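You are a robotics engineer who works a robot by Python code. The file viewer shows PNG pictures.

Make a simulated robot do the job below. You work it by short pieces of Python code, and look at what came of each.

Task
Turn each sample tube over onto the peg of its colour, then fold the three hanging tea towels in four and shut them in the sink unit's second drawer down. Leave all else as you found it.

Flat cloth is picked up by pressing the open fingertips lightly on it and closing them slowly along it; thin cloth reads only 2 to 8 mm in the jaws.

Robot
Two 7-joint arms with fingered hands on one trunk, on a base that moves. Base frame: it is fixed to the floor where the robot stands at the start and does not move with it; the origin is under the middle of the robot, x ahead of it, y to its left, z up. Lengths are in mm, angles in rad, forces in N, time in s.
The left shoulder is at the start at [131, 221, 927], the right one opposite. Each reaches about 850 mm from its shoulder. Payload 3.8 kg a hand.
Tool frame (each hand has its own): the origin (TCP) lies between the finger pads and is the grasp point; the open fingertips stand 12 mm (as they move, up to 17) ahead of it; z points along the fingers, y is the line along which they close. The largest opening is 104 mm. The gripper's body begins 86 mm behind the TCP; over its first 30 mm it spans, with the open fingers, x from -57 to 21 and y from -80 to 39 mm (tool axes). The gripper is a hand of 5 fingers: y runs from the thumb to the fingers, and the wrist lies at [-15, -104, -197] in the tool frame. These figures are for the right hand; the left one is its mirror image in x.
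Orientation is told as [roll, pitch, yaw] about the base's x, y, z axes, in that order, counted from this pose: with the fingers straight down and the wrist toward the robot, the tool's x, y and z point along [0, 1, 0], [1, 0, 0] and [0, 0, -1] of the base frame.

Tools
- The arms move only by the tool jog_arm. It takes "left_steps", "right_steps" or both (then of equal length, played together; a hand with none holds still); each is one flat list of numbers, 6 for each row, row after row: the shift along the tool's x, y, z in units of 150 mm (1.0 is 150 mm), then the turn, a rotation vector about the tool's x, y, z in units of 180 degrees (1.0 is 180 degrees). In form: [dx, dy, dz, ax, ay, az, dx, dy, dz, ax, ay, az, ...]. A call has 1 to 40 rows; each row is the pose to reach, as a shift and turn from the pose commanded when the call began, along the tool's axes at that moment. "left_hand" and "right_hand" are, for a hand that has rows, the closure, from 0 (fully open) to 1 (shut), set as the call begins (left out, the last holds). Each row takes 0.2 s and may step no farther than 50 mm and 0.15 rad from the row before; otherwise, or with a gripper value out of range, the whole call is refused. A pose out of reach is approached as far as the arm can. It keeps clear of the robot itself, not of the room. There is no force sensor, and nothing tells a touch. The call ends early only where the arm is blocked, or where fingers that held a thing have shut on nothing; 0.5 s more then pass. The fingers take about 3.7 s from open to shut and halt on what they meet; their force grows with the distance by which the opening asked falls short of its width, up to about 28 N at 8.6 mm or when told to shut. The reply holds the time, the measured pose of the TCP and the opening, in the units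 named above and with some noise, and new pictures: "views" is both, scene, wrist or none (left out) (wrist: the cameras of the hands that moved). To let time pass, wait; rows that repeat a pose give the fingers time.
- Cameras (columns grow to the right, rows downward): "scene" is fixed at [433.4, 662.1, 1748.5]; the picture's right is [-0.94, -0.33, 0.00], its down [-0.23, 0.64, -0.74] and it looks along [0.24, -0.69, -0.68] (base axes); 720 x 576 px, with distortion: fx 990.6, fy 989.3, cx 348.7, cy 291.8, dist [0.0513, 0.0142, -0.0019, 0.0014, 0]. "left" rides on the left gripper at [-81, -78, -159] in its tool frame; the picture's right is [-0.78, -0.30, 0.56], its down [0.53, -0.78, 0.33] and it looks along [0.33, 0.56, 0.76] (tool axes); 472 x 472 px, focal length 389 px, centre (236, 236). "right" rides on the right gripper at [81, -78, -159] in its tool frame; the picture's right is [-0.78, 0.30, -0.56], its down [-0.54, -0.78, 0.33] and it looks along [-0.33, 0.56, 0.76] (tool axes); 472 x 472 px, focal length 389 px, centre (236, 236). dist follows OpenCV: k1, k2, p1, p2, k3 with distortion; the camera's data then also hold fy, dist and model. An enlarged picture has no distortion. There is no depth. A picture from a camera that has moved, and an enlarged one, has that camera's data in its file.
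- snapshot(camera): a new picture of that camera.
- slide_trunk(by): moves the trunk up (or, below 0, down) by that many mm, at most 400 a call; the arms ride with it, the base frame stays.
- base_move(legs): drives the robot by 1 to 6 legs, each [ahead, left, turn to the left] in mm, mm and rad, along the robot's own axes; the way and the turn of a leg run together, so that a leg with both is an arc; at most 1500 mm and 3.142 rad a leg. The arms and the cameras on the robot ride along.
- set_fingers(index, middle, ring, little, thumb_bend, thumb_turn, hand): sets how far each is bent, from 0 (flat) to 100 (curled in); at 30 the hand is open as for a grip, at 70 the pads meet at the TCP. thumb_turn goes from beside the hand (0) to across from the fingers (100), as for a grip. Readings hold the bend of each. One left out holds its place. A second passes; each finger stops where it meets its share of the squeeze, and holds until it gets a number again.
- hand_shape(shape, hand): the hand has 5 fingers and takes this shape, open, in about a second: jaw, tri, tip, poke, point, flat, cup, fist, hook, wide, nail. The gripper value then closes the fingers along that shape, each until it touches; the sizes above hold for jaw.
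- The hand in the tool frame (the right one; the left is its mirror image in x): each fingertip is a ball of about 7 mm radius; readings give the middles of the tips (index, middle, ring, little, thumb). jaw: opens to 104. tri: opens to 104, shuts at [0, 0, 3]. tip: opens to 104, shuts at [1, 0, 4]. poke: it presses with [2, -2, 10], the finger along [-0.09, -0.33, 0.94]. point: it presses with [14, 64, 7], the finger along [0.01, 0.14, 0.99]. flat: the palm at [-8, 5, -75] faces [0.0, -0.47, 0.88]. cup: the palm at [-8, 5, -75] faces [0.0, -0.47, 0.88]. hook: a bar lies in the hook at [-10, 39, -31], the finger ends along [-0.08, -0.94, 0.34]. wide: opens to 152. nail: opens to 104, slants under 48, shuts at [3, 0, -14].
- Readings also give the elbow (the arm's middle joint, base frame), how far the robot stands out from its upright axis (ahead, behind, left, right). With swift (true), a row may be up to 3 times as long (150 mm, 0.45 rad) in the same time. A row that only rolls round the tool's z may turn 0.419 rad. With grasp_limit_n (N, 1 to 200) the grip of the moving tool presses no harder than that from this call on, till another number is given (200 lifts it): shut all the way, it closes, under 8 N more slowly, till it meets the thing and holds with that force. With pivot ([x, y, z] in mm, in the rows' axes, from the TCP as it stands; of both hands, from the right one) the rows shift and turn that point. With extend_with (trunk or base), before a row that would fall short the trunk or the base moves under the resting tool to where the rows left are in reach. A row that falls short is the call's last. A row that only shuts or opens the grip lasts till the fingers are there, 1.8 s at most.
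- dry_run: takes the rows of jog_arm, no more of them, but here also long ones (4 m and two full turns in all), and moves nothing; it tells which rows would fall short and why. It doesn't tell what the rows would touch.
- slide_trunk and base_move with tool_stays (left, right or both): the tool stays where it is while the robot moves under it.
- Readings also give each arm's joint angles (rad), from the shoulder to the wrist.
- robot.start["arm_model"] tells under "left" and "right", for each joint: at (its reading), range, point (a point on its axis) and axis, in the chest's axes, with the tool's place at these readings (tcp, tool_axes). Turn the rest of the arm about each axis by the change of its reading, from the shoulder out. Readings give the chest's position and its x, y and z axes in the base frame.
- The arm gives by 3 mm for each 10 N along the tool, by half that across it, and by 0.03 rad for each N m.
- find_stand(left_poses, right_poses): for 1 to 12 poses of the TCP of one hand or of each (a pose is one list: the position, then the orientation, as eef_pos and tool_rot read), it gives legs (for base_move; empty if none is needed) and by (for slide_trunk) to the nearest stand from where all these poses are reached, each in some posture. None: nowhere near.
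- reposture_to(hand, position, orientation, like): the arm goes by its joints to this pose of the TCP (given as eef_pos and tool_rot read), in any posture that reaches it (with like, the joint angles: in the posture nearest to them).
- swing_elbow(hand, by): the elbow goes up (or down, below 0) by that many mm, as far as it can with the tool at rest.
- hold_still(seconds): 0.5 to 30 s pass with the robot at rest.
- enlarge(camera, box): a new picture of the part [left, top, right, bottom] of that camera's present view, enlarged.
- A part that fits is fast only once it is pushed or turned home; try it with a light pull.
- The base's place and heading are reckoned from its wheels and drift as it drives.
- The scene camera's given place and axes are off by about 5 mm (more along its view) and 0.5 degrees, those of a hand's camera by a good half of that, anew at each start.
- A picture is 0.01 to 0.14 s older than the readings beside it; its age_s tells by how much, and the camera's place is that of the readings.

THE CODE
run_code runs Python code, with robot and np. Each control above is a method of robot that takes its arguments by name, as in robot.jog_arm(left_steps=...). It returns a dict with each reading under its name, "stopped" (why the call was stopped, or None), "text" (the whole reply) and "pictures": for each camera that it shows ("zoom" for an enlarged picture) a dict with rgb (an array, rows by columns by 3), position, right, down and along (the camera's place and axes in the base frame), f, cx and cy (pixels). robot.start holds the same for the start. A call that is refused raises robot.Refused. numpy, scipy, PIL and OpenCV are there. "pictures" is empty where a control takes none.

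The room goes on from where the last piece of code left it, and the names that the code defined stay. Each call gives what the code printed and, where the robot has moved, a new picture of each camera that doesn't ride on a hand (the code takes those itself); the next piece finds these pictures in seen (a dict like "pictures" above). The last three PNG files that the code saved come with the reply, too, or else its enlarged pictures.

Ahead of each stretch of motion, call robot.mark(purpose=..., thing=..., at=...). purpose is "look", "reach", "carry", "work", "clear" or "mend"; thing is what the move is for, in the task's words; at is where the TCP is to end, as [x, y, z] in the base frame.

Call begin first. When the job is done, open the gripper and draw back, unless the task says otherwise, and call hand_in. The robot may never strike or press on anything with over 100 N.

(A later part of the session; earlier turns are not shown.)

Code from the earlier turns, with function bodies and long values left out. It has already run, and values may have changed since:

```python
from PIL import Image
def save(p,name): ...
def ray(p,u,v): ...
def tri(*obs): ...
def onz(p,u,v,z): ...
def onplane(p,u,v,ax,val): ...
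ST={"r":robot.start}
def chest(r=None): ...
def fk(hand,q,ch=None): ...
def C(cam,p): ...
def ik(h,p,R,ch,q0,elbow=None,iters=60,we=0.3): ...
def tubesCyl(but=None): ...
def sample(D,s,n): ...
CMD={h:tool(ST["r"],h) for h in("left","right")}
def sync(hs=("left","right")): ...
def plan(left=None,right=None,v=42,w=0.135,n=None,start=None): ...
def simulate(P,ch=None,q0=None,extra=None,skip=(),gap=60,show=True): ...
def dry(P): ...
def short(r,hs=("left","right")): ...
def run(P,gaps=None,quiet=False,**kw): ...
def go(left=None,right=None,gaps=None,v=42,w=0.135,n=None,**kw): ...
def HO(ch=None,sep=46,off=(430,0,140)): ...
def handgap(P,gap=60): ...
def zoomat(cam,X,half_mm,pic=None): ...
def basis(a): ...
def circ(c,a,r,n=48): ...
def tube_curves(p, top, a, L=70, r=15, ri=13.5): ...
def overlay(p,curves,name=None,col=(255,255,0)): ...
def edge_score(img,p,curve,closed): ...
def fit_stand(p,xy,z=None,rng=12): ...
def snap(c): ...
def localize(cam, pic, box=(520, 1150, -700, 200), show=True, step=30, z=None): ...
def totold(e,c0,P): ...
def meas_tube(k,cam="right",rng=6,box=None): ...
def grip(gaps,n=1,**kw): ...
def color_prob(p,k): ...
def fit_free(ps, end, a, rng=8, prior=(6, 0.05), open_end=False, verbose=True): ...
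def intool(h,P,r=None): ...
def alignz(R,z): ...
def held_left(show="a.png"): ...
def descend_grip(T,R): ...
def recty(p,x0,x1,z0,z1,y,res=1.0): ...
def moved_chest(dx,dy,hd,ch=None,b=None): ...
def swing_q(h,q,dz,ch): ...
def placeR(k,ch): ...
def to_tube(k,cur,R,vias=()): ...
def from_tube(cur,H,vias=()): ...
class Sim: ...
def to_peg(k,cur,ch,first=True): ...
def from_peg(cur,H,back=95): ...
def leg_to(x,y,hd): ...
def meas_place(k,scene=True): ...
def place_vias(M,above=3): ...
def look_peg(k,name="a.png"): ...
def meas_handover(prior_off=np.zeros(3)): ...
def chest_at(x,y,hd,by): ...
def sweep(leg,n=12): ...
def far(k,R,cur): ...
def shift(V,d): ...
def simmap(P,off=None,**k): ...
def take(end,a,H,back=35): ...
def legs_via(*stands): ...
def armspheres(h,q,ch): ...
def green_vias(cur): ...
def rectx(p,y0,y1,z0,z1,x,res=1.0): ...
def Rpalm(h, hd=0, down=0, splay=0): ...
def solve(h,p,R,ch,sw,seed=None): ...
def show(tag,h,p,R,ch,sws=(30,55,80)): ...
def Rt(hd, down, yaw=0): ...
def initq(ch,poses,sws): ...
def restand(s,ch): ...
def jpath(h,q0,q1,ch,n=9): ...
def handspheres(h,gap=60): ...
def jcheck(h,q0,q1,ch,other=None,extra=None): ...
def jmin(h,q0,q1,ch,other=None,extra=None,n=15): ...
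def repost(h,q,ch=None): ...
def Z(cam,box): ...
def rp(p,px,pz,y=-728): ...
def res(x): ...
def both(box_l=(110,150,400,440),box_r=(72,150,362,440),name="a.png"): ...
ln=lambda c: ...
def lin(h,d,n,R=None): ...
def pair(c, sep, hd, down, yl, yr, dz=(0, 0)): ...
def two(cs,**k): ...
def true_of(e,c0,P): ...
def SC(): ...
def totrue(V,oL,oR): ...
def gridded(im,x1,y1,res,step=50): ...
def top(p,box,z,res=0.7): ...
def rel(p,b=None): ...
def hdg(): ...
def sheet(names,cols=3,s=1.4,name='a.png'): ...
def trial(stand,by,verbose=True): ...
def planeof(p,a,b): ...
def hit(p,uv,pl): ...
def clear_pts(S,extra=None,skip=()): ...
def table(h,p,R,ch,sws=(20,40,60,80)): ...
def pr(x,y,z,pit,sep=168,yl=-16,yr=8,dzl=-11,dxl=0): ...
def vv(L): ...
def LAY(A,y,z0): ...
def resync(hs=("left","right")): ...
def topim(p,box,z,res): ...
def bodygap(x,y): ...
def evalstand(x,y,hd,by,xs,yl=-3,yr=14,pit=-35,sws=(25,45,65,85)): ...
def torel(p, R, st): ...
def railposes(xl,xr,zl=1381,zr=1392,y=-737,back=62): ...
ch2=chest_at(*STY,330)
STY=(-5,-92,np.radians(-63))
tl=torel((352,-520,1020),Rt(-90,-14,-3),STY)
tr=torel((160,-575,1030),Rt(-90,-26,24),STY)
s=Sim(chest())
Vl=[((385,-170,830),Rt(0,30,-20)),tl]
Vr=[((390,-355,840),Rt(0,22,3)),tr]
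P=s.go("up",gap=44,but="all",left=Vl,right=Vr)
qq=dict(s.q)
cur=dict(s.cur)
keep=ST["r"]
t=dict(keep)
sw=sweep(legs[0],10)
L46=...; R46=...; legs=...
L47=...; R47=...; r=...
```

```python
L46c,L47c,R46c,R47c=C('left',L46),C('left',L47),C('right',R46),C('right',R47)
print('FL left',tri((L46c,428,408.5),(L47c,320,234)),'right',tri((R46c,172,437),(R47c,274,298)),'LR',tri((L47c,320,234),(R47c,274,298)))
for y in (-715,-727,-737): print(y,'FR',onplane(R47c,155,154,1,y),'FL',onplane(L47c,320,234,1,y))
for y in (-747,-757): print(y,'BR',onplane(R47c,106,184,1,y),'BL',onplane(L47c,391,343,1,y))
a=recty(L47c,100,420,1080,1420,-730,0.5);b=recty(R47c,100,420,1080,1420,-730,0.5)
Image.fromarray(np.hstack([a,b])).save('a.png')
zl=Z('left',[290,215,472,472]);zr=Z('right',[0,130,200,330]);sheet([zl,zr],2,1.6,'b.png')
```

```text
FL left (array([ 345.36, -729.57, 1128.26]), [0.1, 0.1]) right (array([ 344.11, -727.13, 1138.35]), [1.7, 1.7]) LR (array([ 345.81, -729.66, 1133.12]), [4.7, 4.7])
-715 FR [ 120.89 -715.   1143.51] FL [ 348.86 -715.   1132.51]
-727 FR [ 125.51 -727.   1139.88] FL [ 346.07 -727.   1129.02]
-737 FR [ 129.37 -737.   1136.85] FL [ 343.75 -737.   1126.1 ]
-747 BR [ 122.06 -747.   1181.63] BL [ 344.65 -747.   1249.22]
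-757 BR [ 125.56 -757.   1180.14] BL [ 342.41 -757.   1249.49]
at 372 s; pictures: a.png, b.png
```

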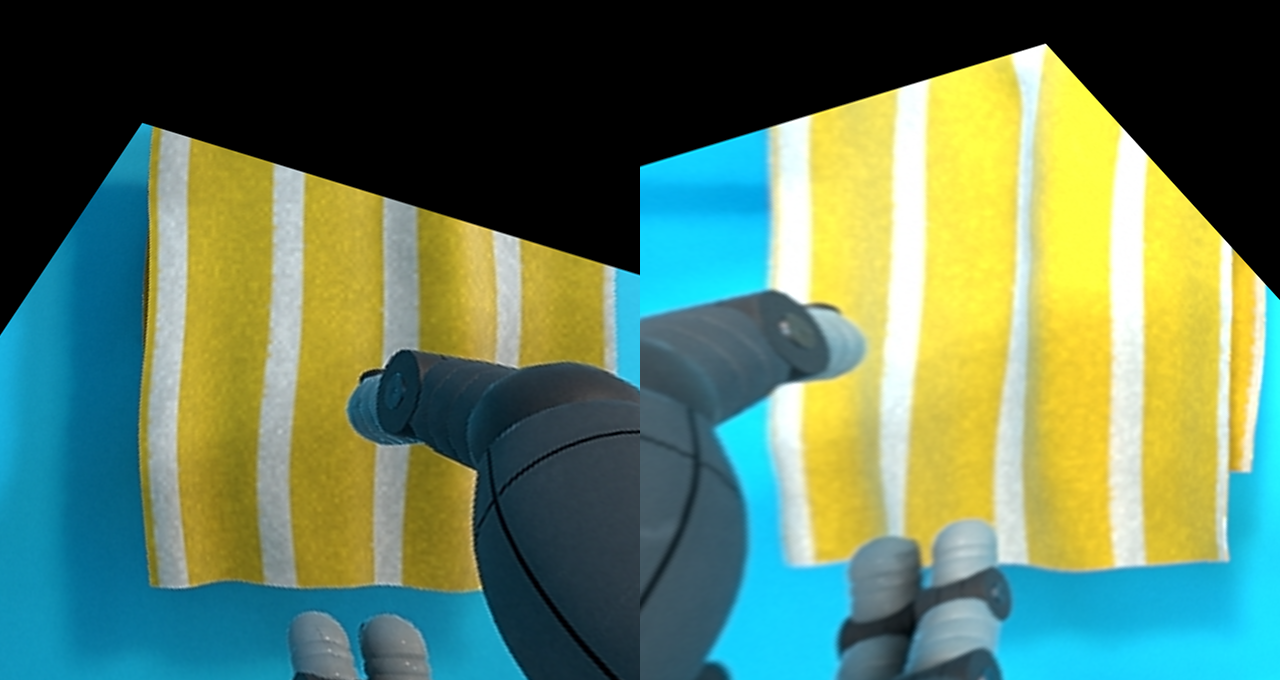

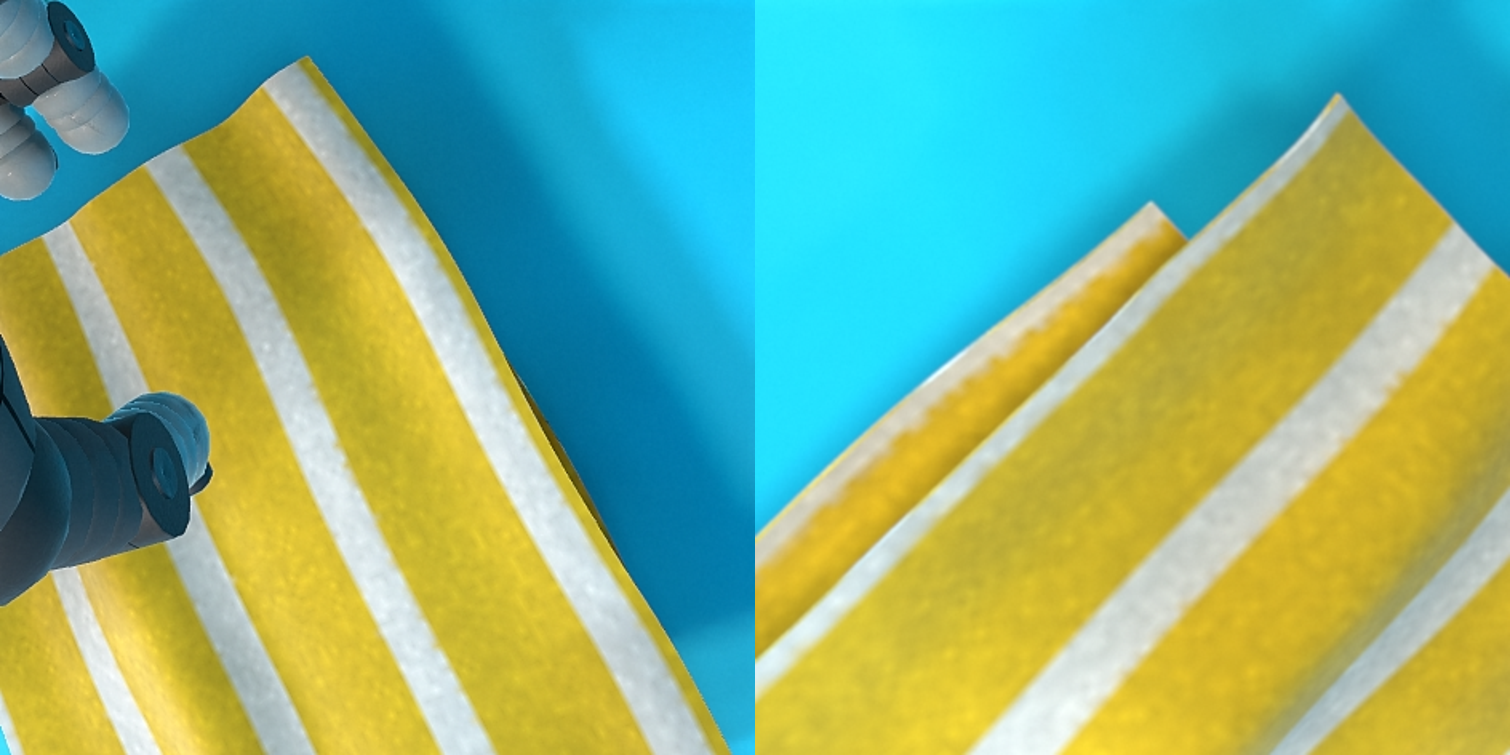

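```python
P=plan(**vv([railposes(316,143,zl=1381,zr=1391,y=-740)]));simulate(P,gap=44,skip=("towels","rwall"));print(handgap(P,44));o=dry(P)
if "every row" in o["text"]:
    r=run(P)
    L48=snap('left');R48=snap('right')
```

```text
left 7 rows; hand (141, 'thermos2', 0) arm (162, 'thermos6', 5) err 0.0 jm 0.14 q [ 0.98  0.35 -0.68  1.6  -2.73  0.65  0.38] elbow [ 386. -187. 1159.]
right 7 rows; hand (414, 'dfront:6', 0) arm (462, 'thermos13', 0) err 0.0 jm 0.32 q [ 1.22  0.61 -1.09  1.95 -0.12 -1.52 -2.06] elbow [-217. -480. 1223.]
(94, 6)
DRY: every row is in reach
t 373.4 stopped None chest [-10.9, -65.7, 1303.0] base [0.7, -87.7, -1.118]
   left [318.3, -688.4, 1347.5] [-3.093, 0.96, -1.578] gap 42.9 elb [384.0, -187.9, 1158.1] q [0.972, 0.344, -0.663, 1.604, -2.716, 0.661, 0.36]
   right [127.3, -690.6, 1357.9] [2.894, 0.958, -1.574] gap 42.2 elb [-217.0, -480.0, 1223.1] q [1.222, 0.606, -1.087, 1.957, -0.124, -1.52, -2.068]
at 373 s; pictures: scene, left.png, right.png
```

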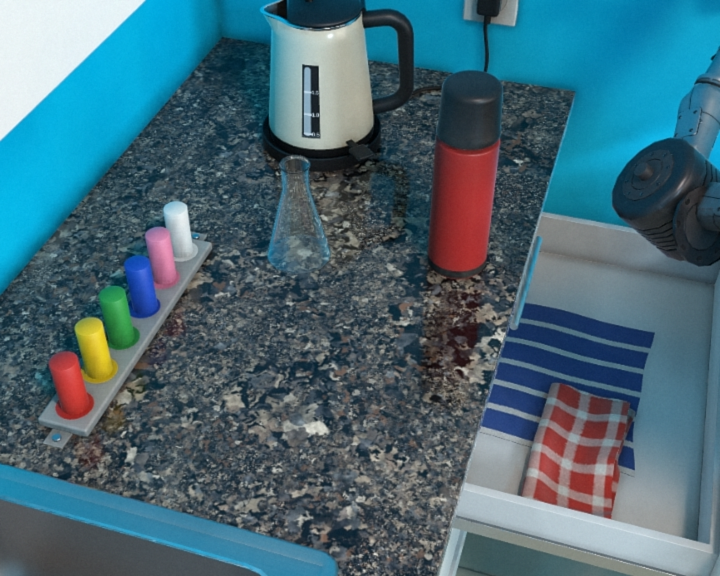

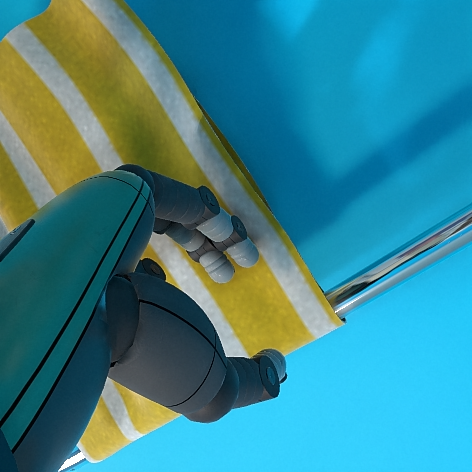

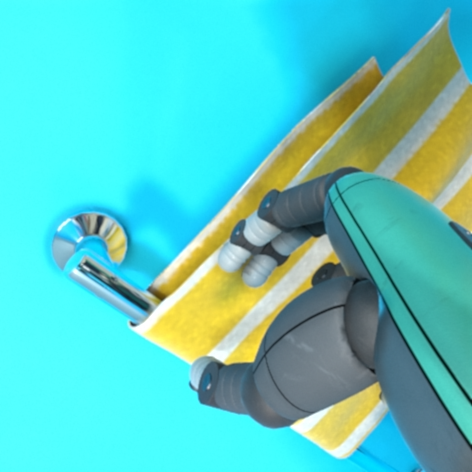

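```python
L48c,R48c=C('left',L48),C('right',R48)
zl=Z('left',[300,190,472,362]);zr=Z('right',[40,200,190,350]);sheet([zl,zr],2,2,'a.png')
zl2=Z('left',[50,400,122,472]);zr2=Z('right',[310,390,392,472]);sheet([zl2,zr2],2,1.2,'b.png')
print(L48c['position'],R48c['position'])
print('TL',tri((L48c,344,323),(R48c,345,458)),'TR',tri((L48c,92,461),(R48c,132,328)))
print('FR',tri((R47c,155,154),(R48c,449,9)),'BR',tri((R47c,106,184),(R48c,373,57)),'FL',tri((L47c,320,234),(L46c,428,408.5)))
```

```text
[ 406.62 -516.13 1321.82] [   8.09 -536.39 1342.54]
TL (array([ 342.57, -725.88, 1392.39]), [2.7, 2.7]) TR (array([ 108.75, -726.16, 1394.99]), [4.7, 4.7])
FR (array([ 121.18, -717.4 , 1142.67]), [0.6, 0.6]) BR (array([ 119.13, -742.71, 1181.96]), [1.4, 1.4]) FL (array([ 345.36, -729.57, 1128.26]), [0.1, 0.1])
at 373 s; pictures: a.png, b.png
```

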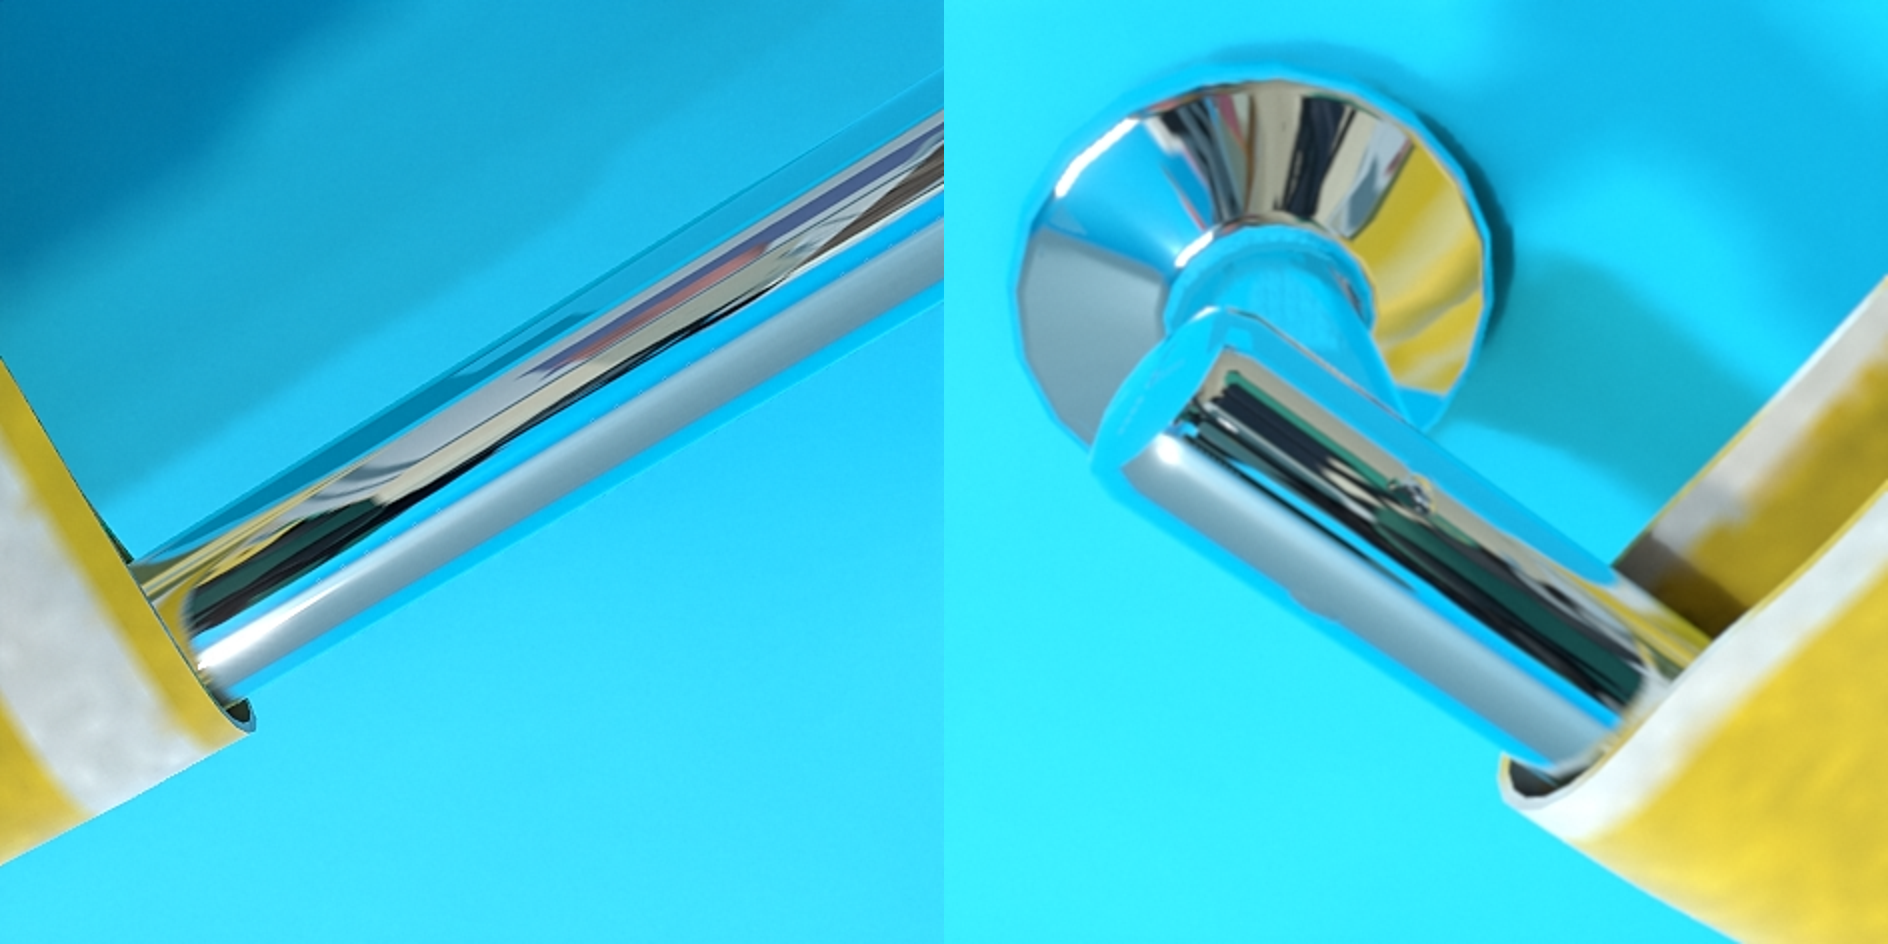

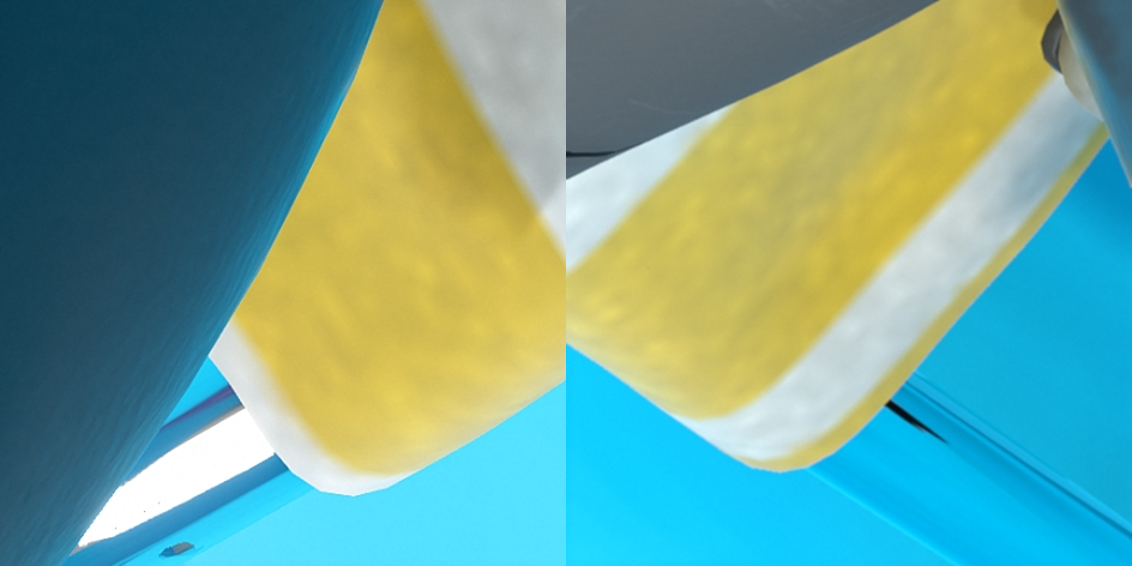

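```python
def railfit(p,l1,l2,x,D=18.):
    # two silhouette lines -> planes; axis point at given x
    pl=[planeof(p,*l) for l in (l1,l2)];o=pl[0][0];n1,n2=pl[0][1],pl[1][1]
    _,dm=ray(p,*(np.mean([l1[0],l1[1],l2[0],l2[1]],0)))
    if n1@dm<0:n1=-n1
    if n2@dm<0:n2=-n2
    A=np.array([n1,n2,[1,0,0]]);return np.linalg.solve(A,[n1@o+D/2,n2@o+D/2,x]),np.cross(n1,n2)/np.linalg.norm(np.cross(n1,n2))
h=lambda *a:[(a[0]/2,a[1]/2),(a[2]/2,a[3]/2)]
print(railfit(zl,h(132,564,944,68),h(240,695,944,303),360))
print(railfit(zr,h(456,410,668,570),h(156,488,596,762),95))
for y in (-728,-732,-736):
    print(y,'L centre',onplane(zl,186/2,630/2,1,y),onplane(zl,470,93,1,y),'R centre',onplane(zr,(668+596)/4,(570+762)/4,1,y),'edges',onplane(zl,125,366,1,y+5),onplane(zr,(1530-944)/2,403,1,y+5))
```

```text
(array([ 360.  , -745.31, 1382.9 ]), array([ 0.99,  0.11, -0.04]))
(array([  95.  , -739.7 , 1390.94]), array([ 0.94, -0.34,  0.08]))
-728 L centre [ 343.54 -728.   1378.59] [ 423.1  -728.   1377.68] R centre [ 105.34 -728.   1388.11] edges [ 344.22 -723.   1389.21] [ 108.4  -723.   1398.69]
-732 L centre [ 342.35 -732.   1379.66] [ 423.41 -732.   1378.73] R centre [ 107.37 -732.   1389.06] edges [ 343.01 -727.   1390.51] [ 110.55 -727.   1399.9 ]
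-736 L centre [ 341.16 -736.   1380.73] [ 423.72 -736.   1379.79] R centre [ 109.4  -736.   1390.01] edges [ 341.81 -731.   1391.81] [ 112.7 -731.  1401.1]
at 373 s; pictures: none, as the robot has not moved
```

```python
P=plan(v=20,**vv([railposes(315,138,zl=1380,zr=1389.5,y=-734,back=3)]));simulate(P,gap=44,skip=("towels","rwall"));print(handgap(P,44));o=dry(P)
if "every row" in o["text"]:
    r=run(P)
    a,b=both(name='a.png')
    r=grip({"left":0,"right":0},grasp_limit_n=6)
    a2,b2=both(name='b.png')
```

```text
left 4 rows; hand (268, 'thermos2', 0) arm (162, 'thermos6', 1) err 0.0 jm 0.15 q [ 1.13  0.23 -0.7   1.37 -2.67  0.63  0.31] elbow [ 367. -225. 1195.]
right 4 rows; hand (495, 'thermos0', 0) arm (499, 'thermos13', 0) err 0.0 jm 0.51 q [ 1.3   0.56 -1.05  1.79 -0.06 -1.42 -2.12] elbow [-201. -485. 1241.]
(81, 3)
DRY: every row is in reach
t 374.8 stopped None chest [-11.1, -65.7, 1303.1] base [0.7, -87.7, -1.118]
   left [313.8, -730.7, 1380.4] [-3.091, 0.962, -1.578] gap 42.9 elb [367.0, -225.0, 1194.9] q [1.131, 0.232, -0.689, 1.377, -2.662, 0.635, 0.302]
   right [136.3, -731.3, 1389.8] [2.892, 0.958, -1.574] gap 42.2 elb [-201.9, -485.2, 1241.0] q [1.299, 0.56, -1.051, 1.789, -0.063, -1.417, -2.124]
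t 378.4 None {'left': (9.9, [[-9.0, 16.0, 5.0], [8.0, 16.0, 6.0], [0.0, -15.0, 3.0]]), 'right': (11.2, [[9.0, 15.0, 5.0], [-9.0, 16.0, 5.0], [-0.0, -18.0, 4.0]])}
at 378 s; pictures: scene, a.png, b.png
```

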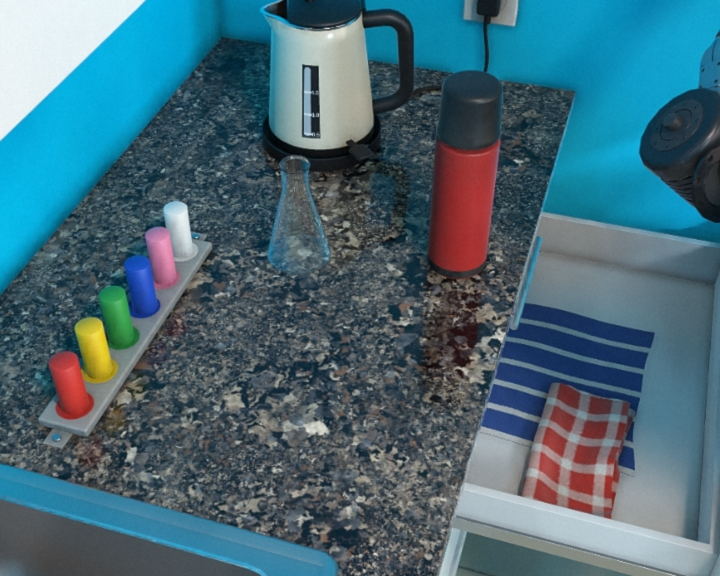

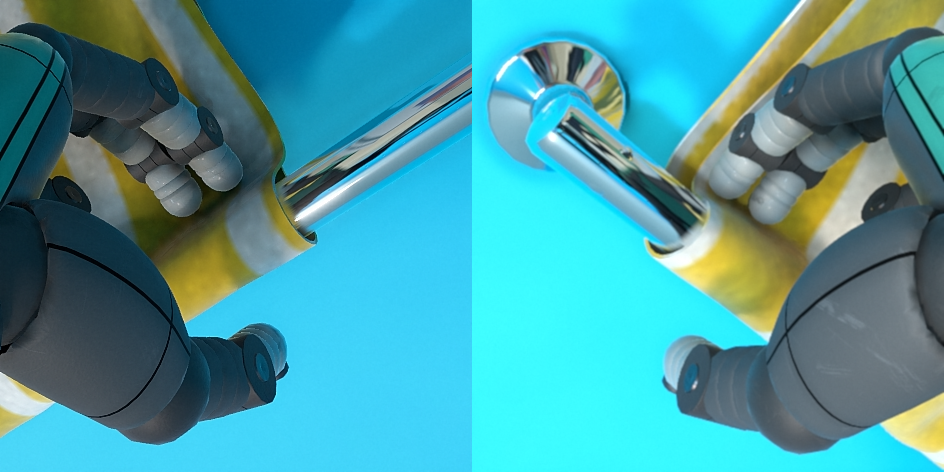

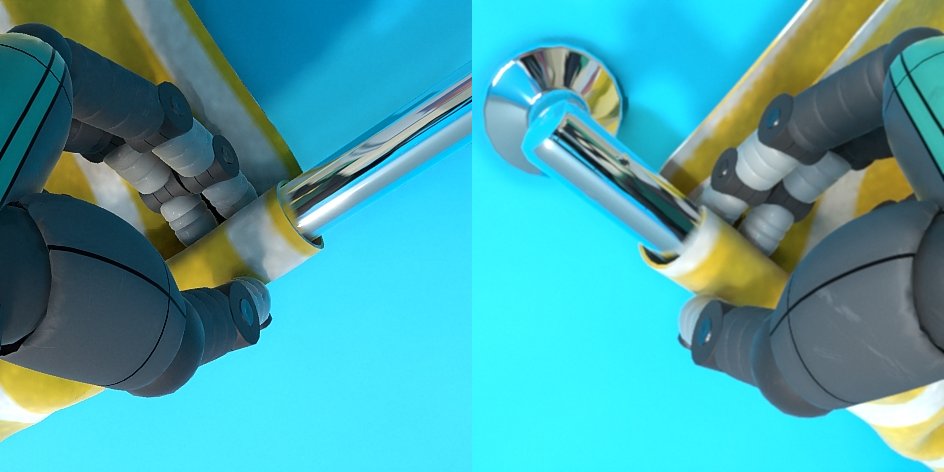

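```python
robot.mark(purpose="work",thing="yellow tea towel off the rail",at=[138.,-590.,1470.])
P={h:lin(h,-24*CMD[h][1][:,2],12) for h in CMD}
r=run(P,gaps={"left":0,"right":0},grasp_limit_n=9);print(r["left_fingertips"],r["right_fingertips"])
a2,b2=both(name='b.png')
```

```text
t 382.1 stopped None chest [-11.2, -66.1, 1302.3] base [0.7, -87.7, -1.118]
   left [315.1, -711.8, 1366.2] [-3.093, 0.962, -1.576] gap 7.4 elb [378.0, -208.9, 1180.1] q [1.07, 0.293, -0.693, 1.487, -2.69, 0.651, 0.351]
   right [130.7, -711.6, 1376.3] [2.898, 0.96, -1.569] gap 2.2 elb [-210.1, -483.0, 1233.0] q [1.264, 0.586, -1.061, 1.878, -0.084, -1.47, -2.101]
[[-8.4, 9.5, 3.4], [8.3, 7.8, 1.8], [25.5, -4.6, -65.4], [37.5, -6.2, -69.8], [-0.8, -3.6, 0.8]] [[8.7, 7.5, 4.0], [-8.7, 7.2, 3.5], [-24.7, -5.3, -65.0], [-37.8, -5.7, -69.9], [0.1, -7.3, 1.7]]
at 382 s; pictures: scene, b.png
```

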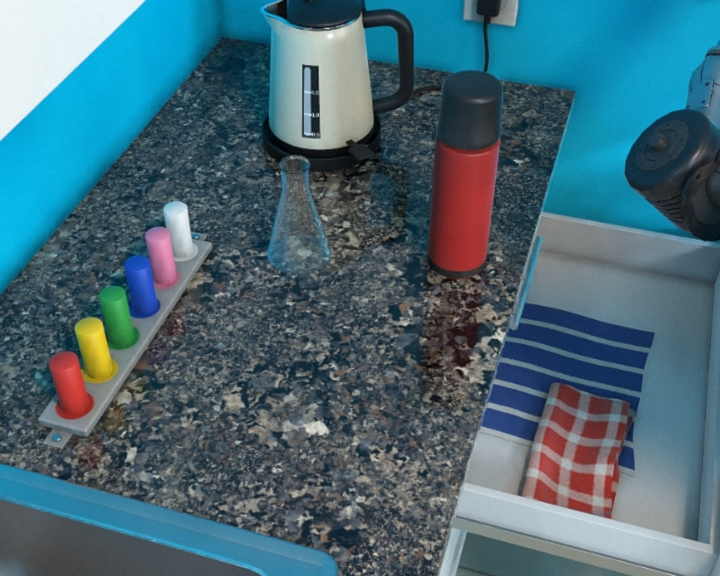

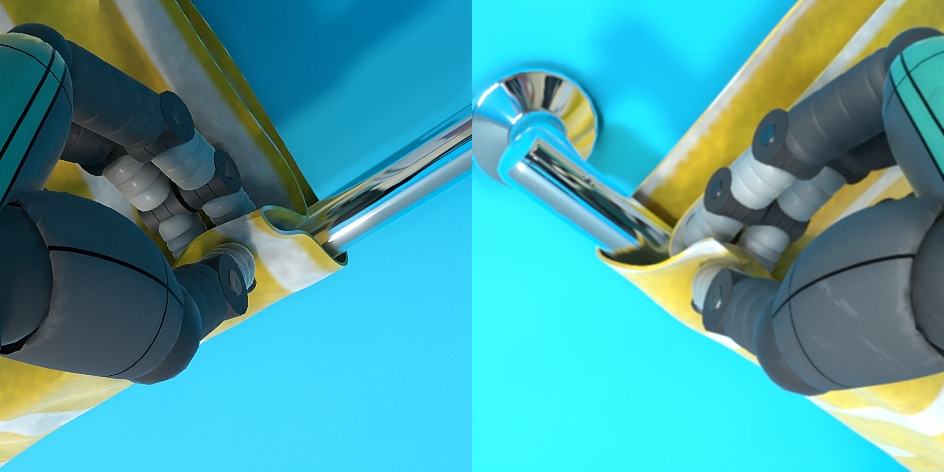

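```python
pl_,Rl_=CMD["left"];pr_,Rr_=CMD["right"];print(pl_,pr_)
V=dict(left=[(pl_+[0,45,18],Rl_),((312,-565,1468),Rt(-90,-28,-3))],right=[(pr_+[0,45,18],Rr_),((132,-565,1478),Rt(-90,-30,18))])
P=plan(v=22,**V);simulate(P,gap=0,skip=("towels","rwall"));print(handgap(P,10));o=dry(P)
if "every row" in o["text"]:
    r=run({h:P[h][:3] for h in P},gaps={"left":0,"right":0},grasp_limit_n=16,quiet=True);print(r["left_finger_gap"],r["right_finger_gap"])
    if not r["stopped"]:
        r=run({h:P[h][3:] for h in P});print(r["left_fingertips"],r["right_fingertips"])
    L49=snap('left');R49=snap('right')
```

```text
[ 316.41 -711.91 1364.53] [ 131.47 -712.54 1374.47]
left 10 rows; hand (275, 'thermos2', 2) arm (137, 'thermos6', 9) err 0.0 jm 0.17 q [ 1.16  0.53 -0.53  1.99 -2.43  1.21  0.45] elbow [ 434. -168. 1217.]
right 10 rows; hand (498, 'thermos0', 1) arm (502, 'thermos13', 1) err 1.5 jm 0.03 q [ 1.49  0.39 -0.93  2.11  0.16 -1.98 -2.28] elbow [-150. -489. 1292.]
(87, 5)
DRY: every row is in reach
3.8 0.0
t 387.5 stopped None chest [-11.2, -65.9, 1302.3] base [0.7, -87.7, -1.118]
   left [310.8, -564.0, 1470.3] [-3.095, 1.077, -1.578] gap 3.5 elb [433.1, -170.0, 1216.0] q [1.161, 0.522, -0.52, 1.993, -2.429, 1.213, 0.445]
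   right [131.1, -563.5, 1479.7] [2.824, 1.047, -1.571] gap 0.0 elb [-150.0, -488.0, 1292.0] q [1.492, 0.387, -0.922, 2.115, 0.168, -1.984, -2.286]
[[-7.7, 8.7, 4.7], [9.7, 6.9, 2.6], [25.5, -4.6, -65.4], [37.5, -6.2, -69.8], [-0.8, -3.6, 0.8]] [[9.0, 5.2, 4.3], [-8.7, 4.8, 3.5], [-25.2, -3.2, -65.7], [-37.8, -5.7, -69.9], [0.1, -6.5, 2.7]]
at 388 s; pictures: scene, left.png, right.png
```

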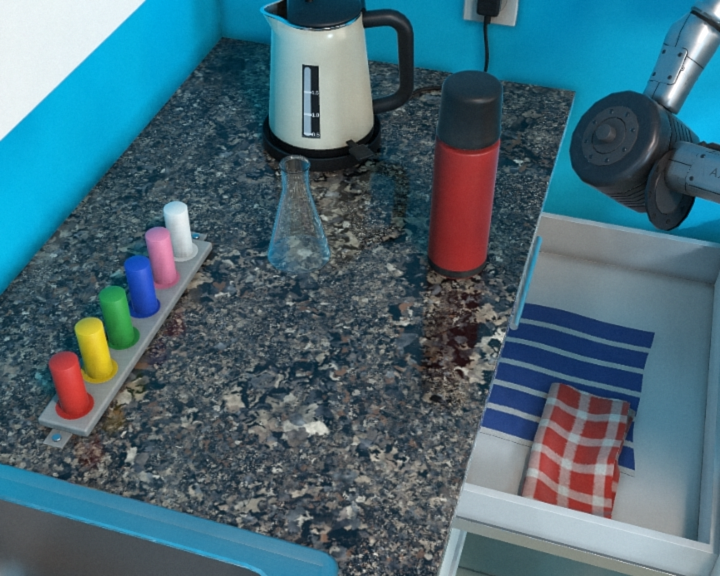

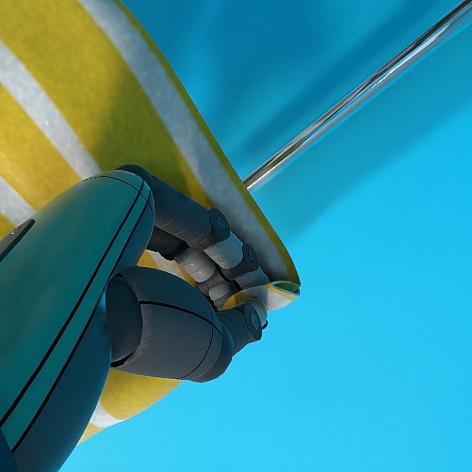

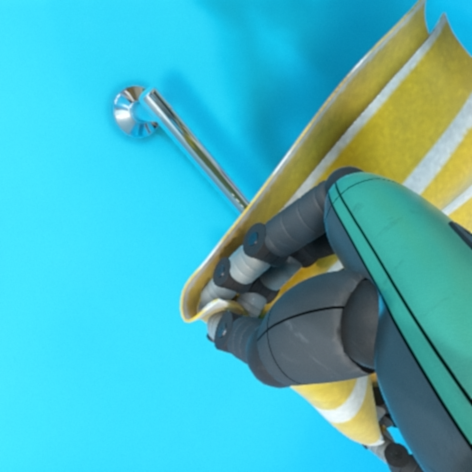

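```python
STL=(200,255,np.radians(-57))
legs=legs_via((35,95,np.radians(-62)),STL);print(legs)
print(sweep(legs[0],4))
keep=ST["r"];ch=moved_chest(*STL);print({h:(fk(h,keep[h+"_joint angles"],ch)[0].round(),clear_pts(armspheres(h,keep[h+"_joint angles"],ch))) for h in CMD})
robot.mark(purpose="carry",thing="yellow tea towel",at=[503.,92.,940.])
r=robot.base_move(legs=legs);ST["r"]=r;short(r);sync()
L50=snap('left');R50=snap('right')
```

```text
[[-147.2790511447981, 113.43884606854876, 0.035895863763515834], [-54.134011400043946, 223.44584435646922, 0.08726646259971638]]
[(1, -88, -64, (120, 'towels:15')), (13, -27, -63, (173, 'thermos6')), (24, 34, -63, (219, 'thermos6')), (35, 95, -62, (239, 'slab:6'))]
{'left': (array([ 566., -179., 1471.]), (174, 'wallcab:6')), 'right': (array([ 388., -201., 1480.]), (448, 'wallcab:13'))}
t 393.6 stopped None chest [187.0, 278.6, 1302.4] base [195.9, 256.7, -0.998]
   left [566.5, -176.9, 1469.8] [-3.093, 1.078, -1.458] gap 3.5 elb [639.0, 228.1, 1216.9] q [1.161, 0.522, -0.52, 1.993, -2.428, 1.216, 0.443]
   right [387.6, -199.0, 1480.3] [2.824, 1.045, -1.451] gap 0.0 elb [98.1, -159.1, 1291.9] q [1.492, 0.389, -0.922, 2.115, 0.168, -1.983, -2.286]
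at 394 s; pictures: scene, left.png, right.png
```

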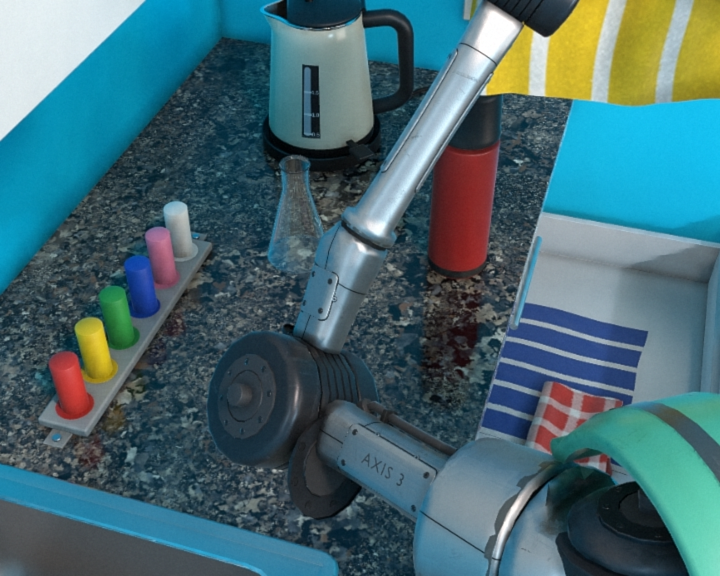

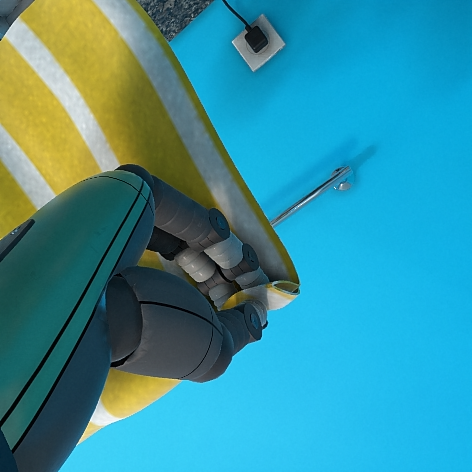

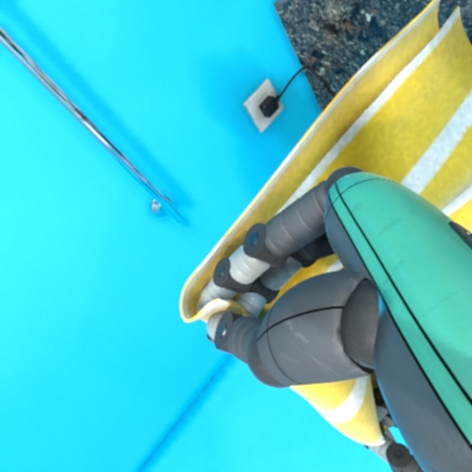

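```python
def pc(y,z,pit,xr=503,sep=180,yl=-3,yr=14,dzl=-9,dyl=-3):
    return (np.array([xr+sep,y+dyl,z+dzl],float),Rt(-90,pit,yl)),(np.array([xr,y,z],float),Rt(-90,pit,yr))
P=plan(v=36,**vv([pc(-175,1330,5,xr=470),pc(-180,1185,42)]));simulate(P,gap=0);print(handgap(P,10));o=dry(P)
s=Sim(chest());s.go("hover",gap=0,but=None,**vv([pc(-175,1330,5,xr=470),pc(-180,1185,42)]))
s.go("lay",gap=0,but=None,**vv([pc(-160,1137,43),pc(-70,1067,45),pc(45,957,47),pc(92,940,48)]))
if "every row" in o["text"]:
    r=run(P);L51=snap('left');R51=snap('right')
```

```text
left 11 rows; hand (36, 'wallcab:2', 5) arm (99, 'wallcab:12', 8) err 0.0 jm 0.18 q [ 1.36  0.44 -0.84  1.13 -2.02  1.83 -0.1 ] elbow [ 628.  193. 1258.]
right 11 rows; hand (131, 'thermos28', 10) arm (277, 'thermos13', 10) err 11.9 jm 0.03 q [ 1.45  0.16 -1.13  1.41  1.15 -1.79 -1.62] elbow [ 163. -130. 1275.]
(83, 8)
DRY: every row is in reach
hover: left 11 rows; hand (36, 'wallcab:2', 5) arm (99, 'wallcab:12', 8) err 0.0 jm 0.18 q [ 1.36  0.44 -0.84  1.13 -2.02  1.83 -0.1 ] elbow [ 628.  193. 1258.]
right 11 rows; hand (131, 'thermos28', 10) arm (277, 'thermos13', 10) err 12.1 jm 0.03 q [ 1.46  0.16 -1.13  1.41  1.15 -1.79 -1.62] elbow [ 163. -130. 1275.]
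lay: left 11 rows; hand (1, 'slab:15', 10) arm (108, 'wallcab:12', 0) err 0.0 jm 0.19 q [ 0.43  1.3  -0.75  1.98 -1.9   1.3  -0.02] elbow [ 658.  465. 1220.]
right 11 rows; hand (22, 'slab:18', 10) arm (211, 'slab:13', 10) err 0.0 jm 0.24 q [ 0.99 -0.1  -1.55  1.62  0.8  -1.56 -1.05] elbow [ 200.  -43. 1140.]
t 398.9 stopped None chest [186.3, 277.5, 1301.5] base [195.7, 256.5, -0.998]
   left [681.9, -182.9, 1175.8] [0.049, 0.834, 1.567] gap 3.8 elb [627.8, 192.9, 1257.9] q [1.361, 0.442, -0.845, 1.131, -2.012, 1.833, -0.094]
   right [502.3, -180.8, 1184.9] [-0.24, 0.836, 1.571] gap 0.0 elb [152.9, -138.0, 1307.0] q [1.585, 0.204, -1.293, 1.407, 1.309, -1.681, -1.58]
at 399 s; pictures: scene, left.png, right.png
```

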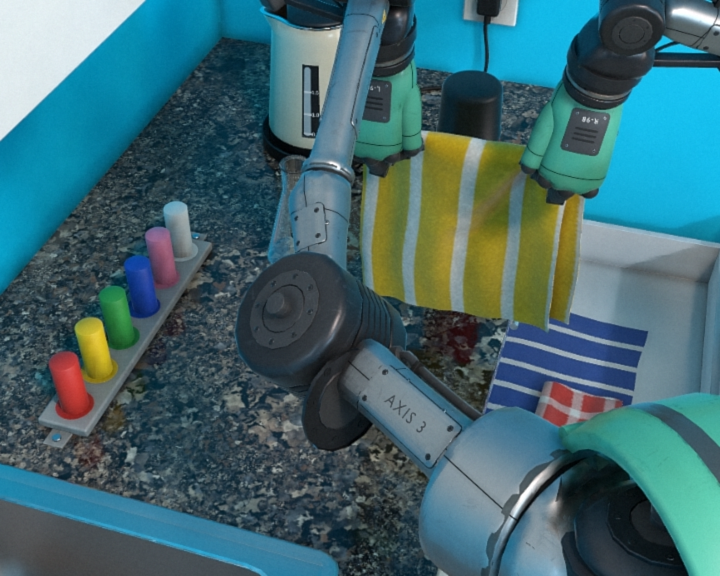

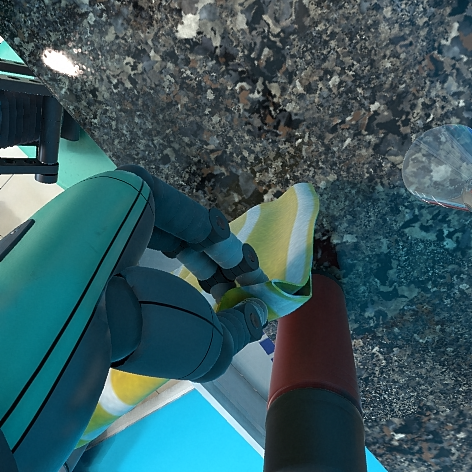

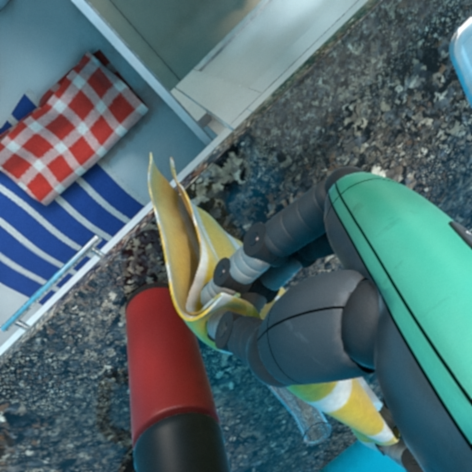

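```python
L51c,R51c=C('left',L51),C('right',R51);S51=SC()
zs=Z('scene',[340,120,620,344]);save(zs,'a.png')
zr=Z('right',[120,130,340,350]);zl=Z('left',[160,160,340,340]);sheet([zl,zr],2,2,'b.png')
print('back',tri((R51c,151,153),(S51,568,322)),'front',tri((R51c,171,157),(S51,547,331)))
eR=localize('right',R51,box=(530,800,-260,200));eL=localize('left',L51,box=(530,900,-260,200))
for z in (450,550,650): print(z,'knee',onz(L51c,47,178,z),onz(L51c,52,100,z))
```

```text
back (array([ 468.96, -179.12,  973.47]), [0.5, 0.5]) front (array([ 488.64, -170.23,  960.76]), [0.2, 0.2])
right n 34 pose error [ 0.56  0.25 -4.71  9.2   0.69 19.08] med res 0.15
left n 47 pose error [ 1.3  11.85  1.36 -4.58 -3.6  34.69] med res 0.16
450 knee [108.84 131.44 450.  ] [273.96 242.93 450.  ]
550 knee [183.12 103.21 550.  ] [329.67 202.17 550.  ]
650 knee [257.4   74.98 650.  ] [385.39 161.4  650.  ]
at 400 s; pictures: a.png, b.png
```

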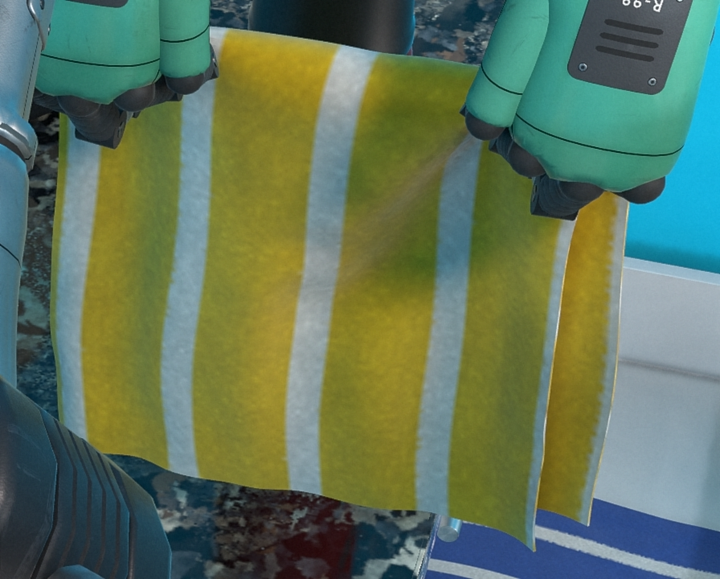

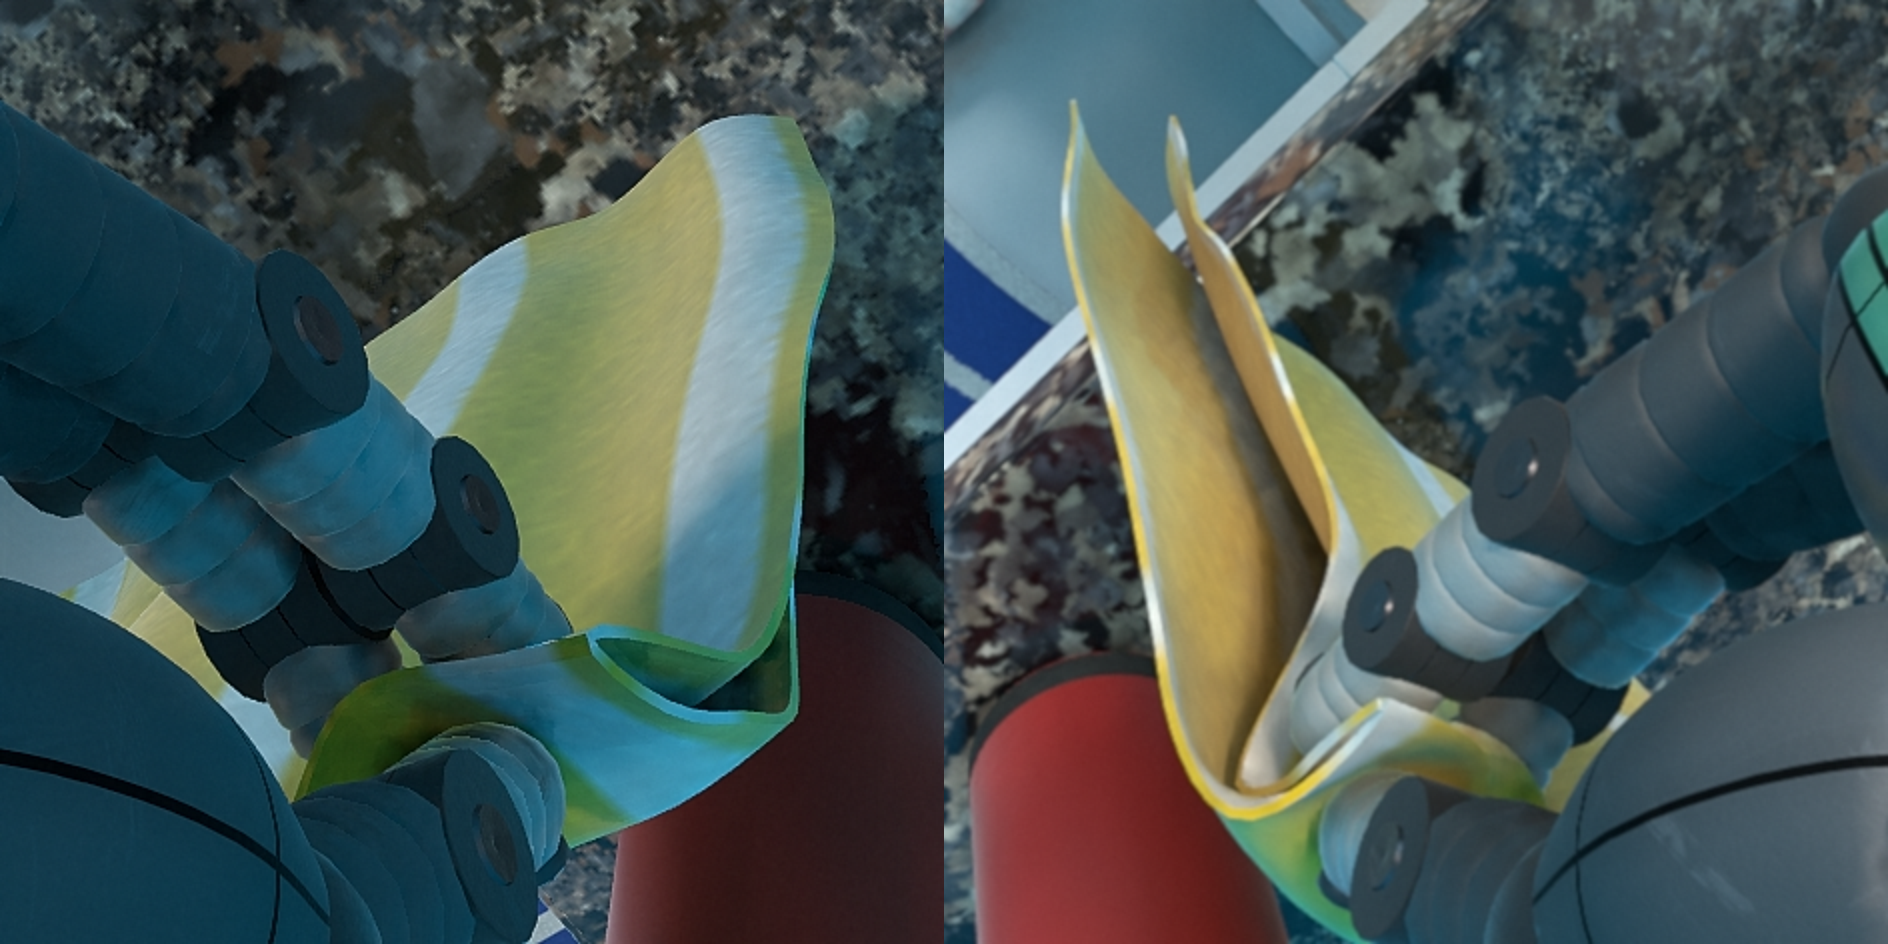

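```python
oR=true_of(eR,R51c['position'],CMD['right'][0])-CMD['right'][0];oL=true_of(eL,L51c['position'],CMD['left'][0])-CMD['left'][0];print(oL,oR)
dy=float(oR[1]-oL[1]+4);xr=float(504-oR[0]);sep=float(180+oR[0]-oL[0]);print(dy,xr,sep)
k=dict(xr=xr,sep=sep,dyl=dy,dzl=float(oR[2]-oL[2]))
zz=-oR[2];yy=-oR[1]
V=[pc(-160+yy,1130+zz,43,**k),pc(-70+yy,1060+zz,45,**k),pc(45+yy,950+zz,47,**k),pc(90+yy,933+zz,48,**k)]
P=plan(v=24,**vv(V));simulate(P,gap=0,extra=tubesCyl(None));o=dry(P)
if "every row" in o["text"]:
    r=run(P);L52=snap('left');R52=snap('right')
```

```text
[4.15 8.15 1.35] [ 1.35  3.91 -5.23]
-0.2401478469364804 502.6473717848677 177.2035660433993
left 17 rows; hand (2, 'slab:15', 16) arm (108, 'wallcab:12', 0) err 0.0 jm 0.19 q [ 0.45  1.29 -0.77  1.98 -1.9   1.3  -0.01] elbow [ 658.  462. 1219.]
right 17 rows; hand (21, 'slab:18', 16) arm (210, 'slab:13', 16) err 0.0 jm 0.31 q [ 1.15 -0.09 -1.67  1.62  0.95 -1.45 -0.97] elbow [ 210.  -63. 1176.]
DRY: every row is in reach
t 404.9 stopped None chest [185.9, 277.7, 1303.0] base [195.7, 256.5, -0.998]
   left [680.1, 86.0, 931.7] [0.056, 0.73, 1.572] gap 3.8 elb [657.1, 461.1, 1218.9] q [0.442, 1.29, -0.761, 1.977, -1.897, 1.304, -0.014]
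   right [501.8, 86.0, 939.0] [-0.246, 0.729, 1.572] gap 0.0 elb [201.9, -57.1, 1159.0] q [1.075, -0.084, -1.614, 1.623, 0.878, -1.496, -1.014]
at 405 s; pictures: scene, left.png, right.png
```

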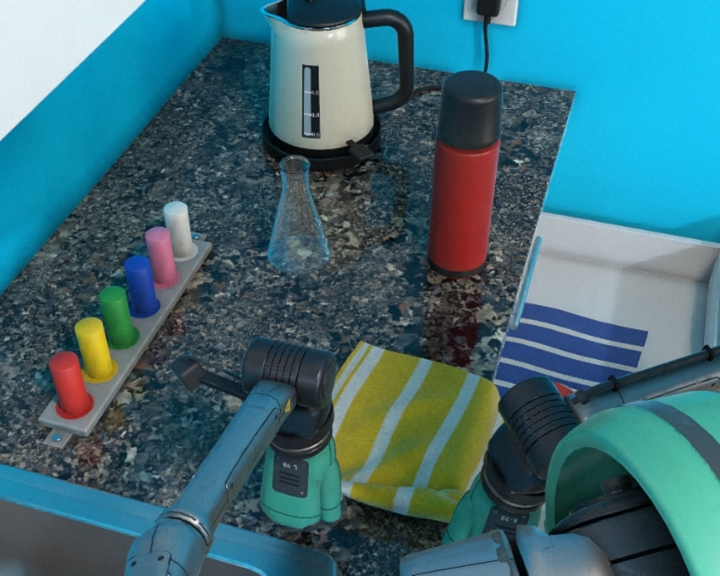

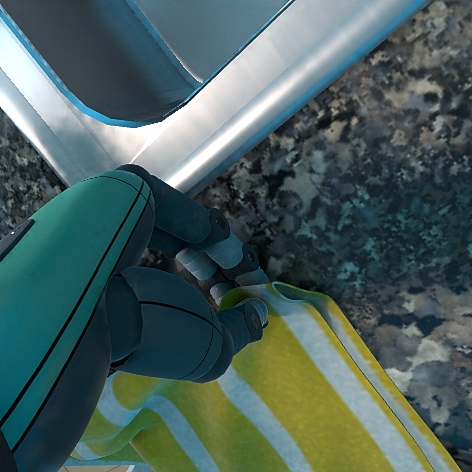

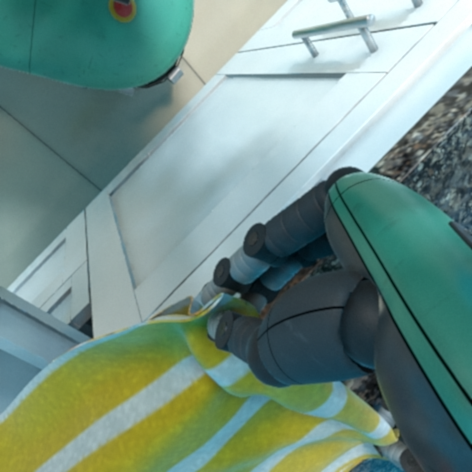

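```python
S52=SC();L52c=C('left',L52)
bx2=(450,780,-200,160)
zs=Z('scene',[300,320,580,544]);save(zs,'b.png')
Image.fromarray(np.hstack([topim(S52,bx2,912,0.5),topim(L52c,bx2,910,0.5)])).save('a.png')
```

```text
at 405 s; pictures: b.png, a.png
```

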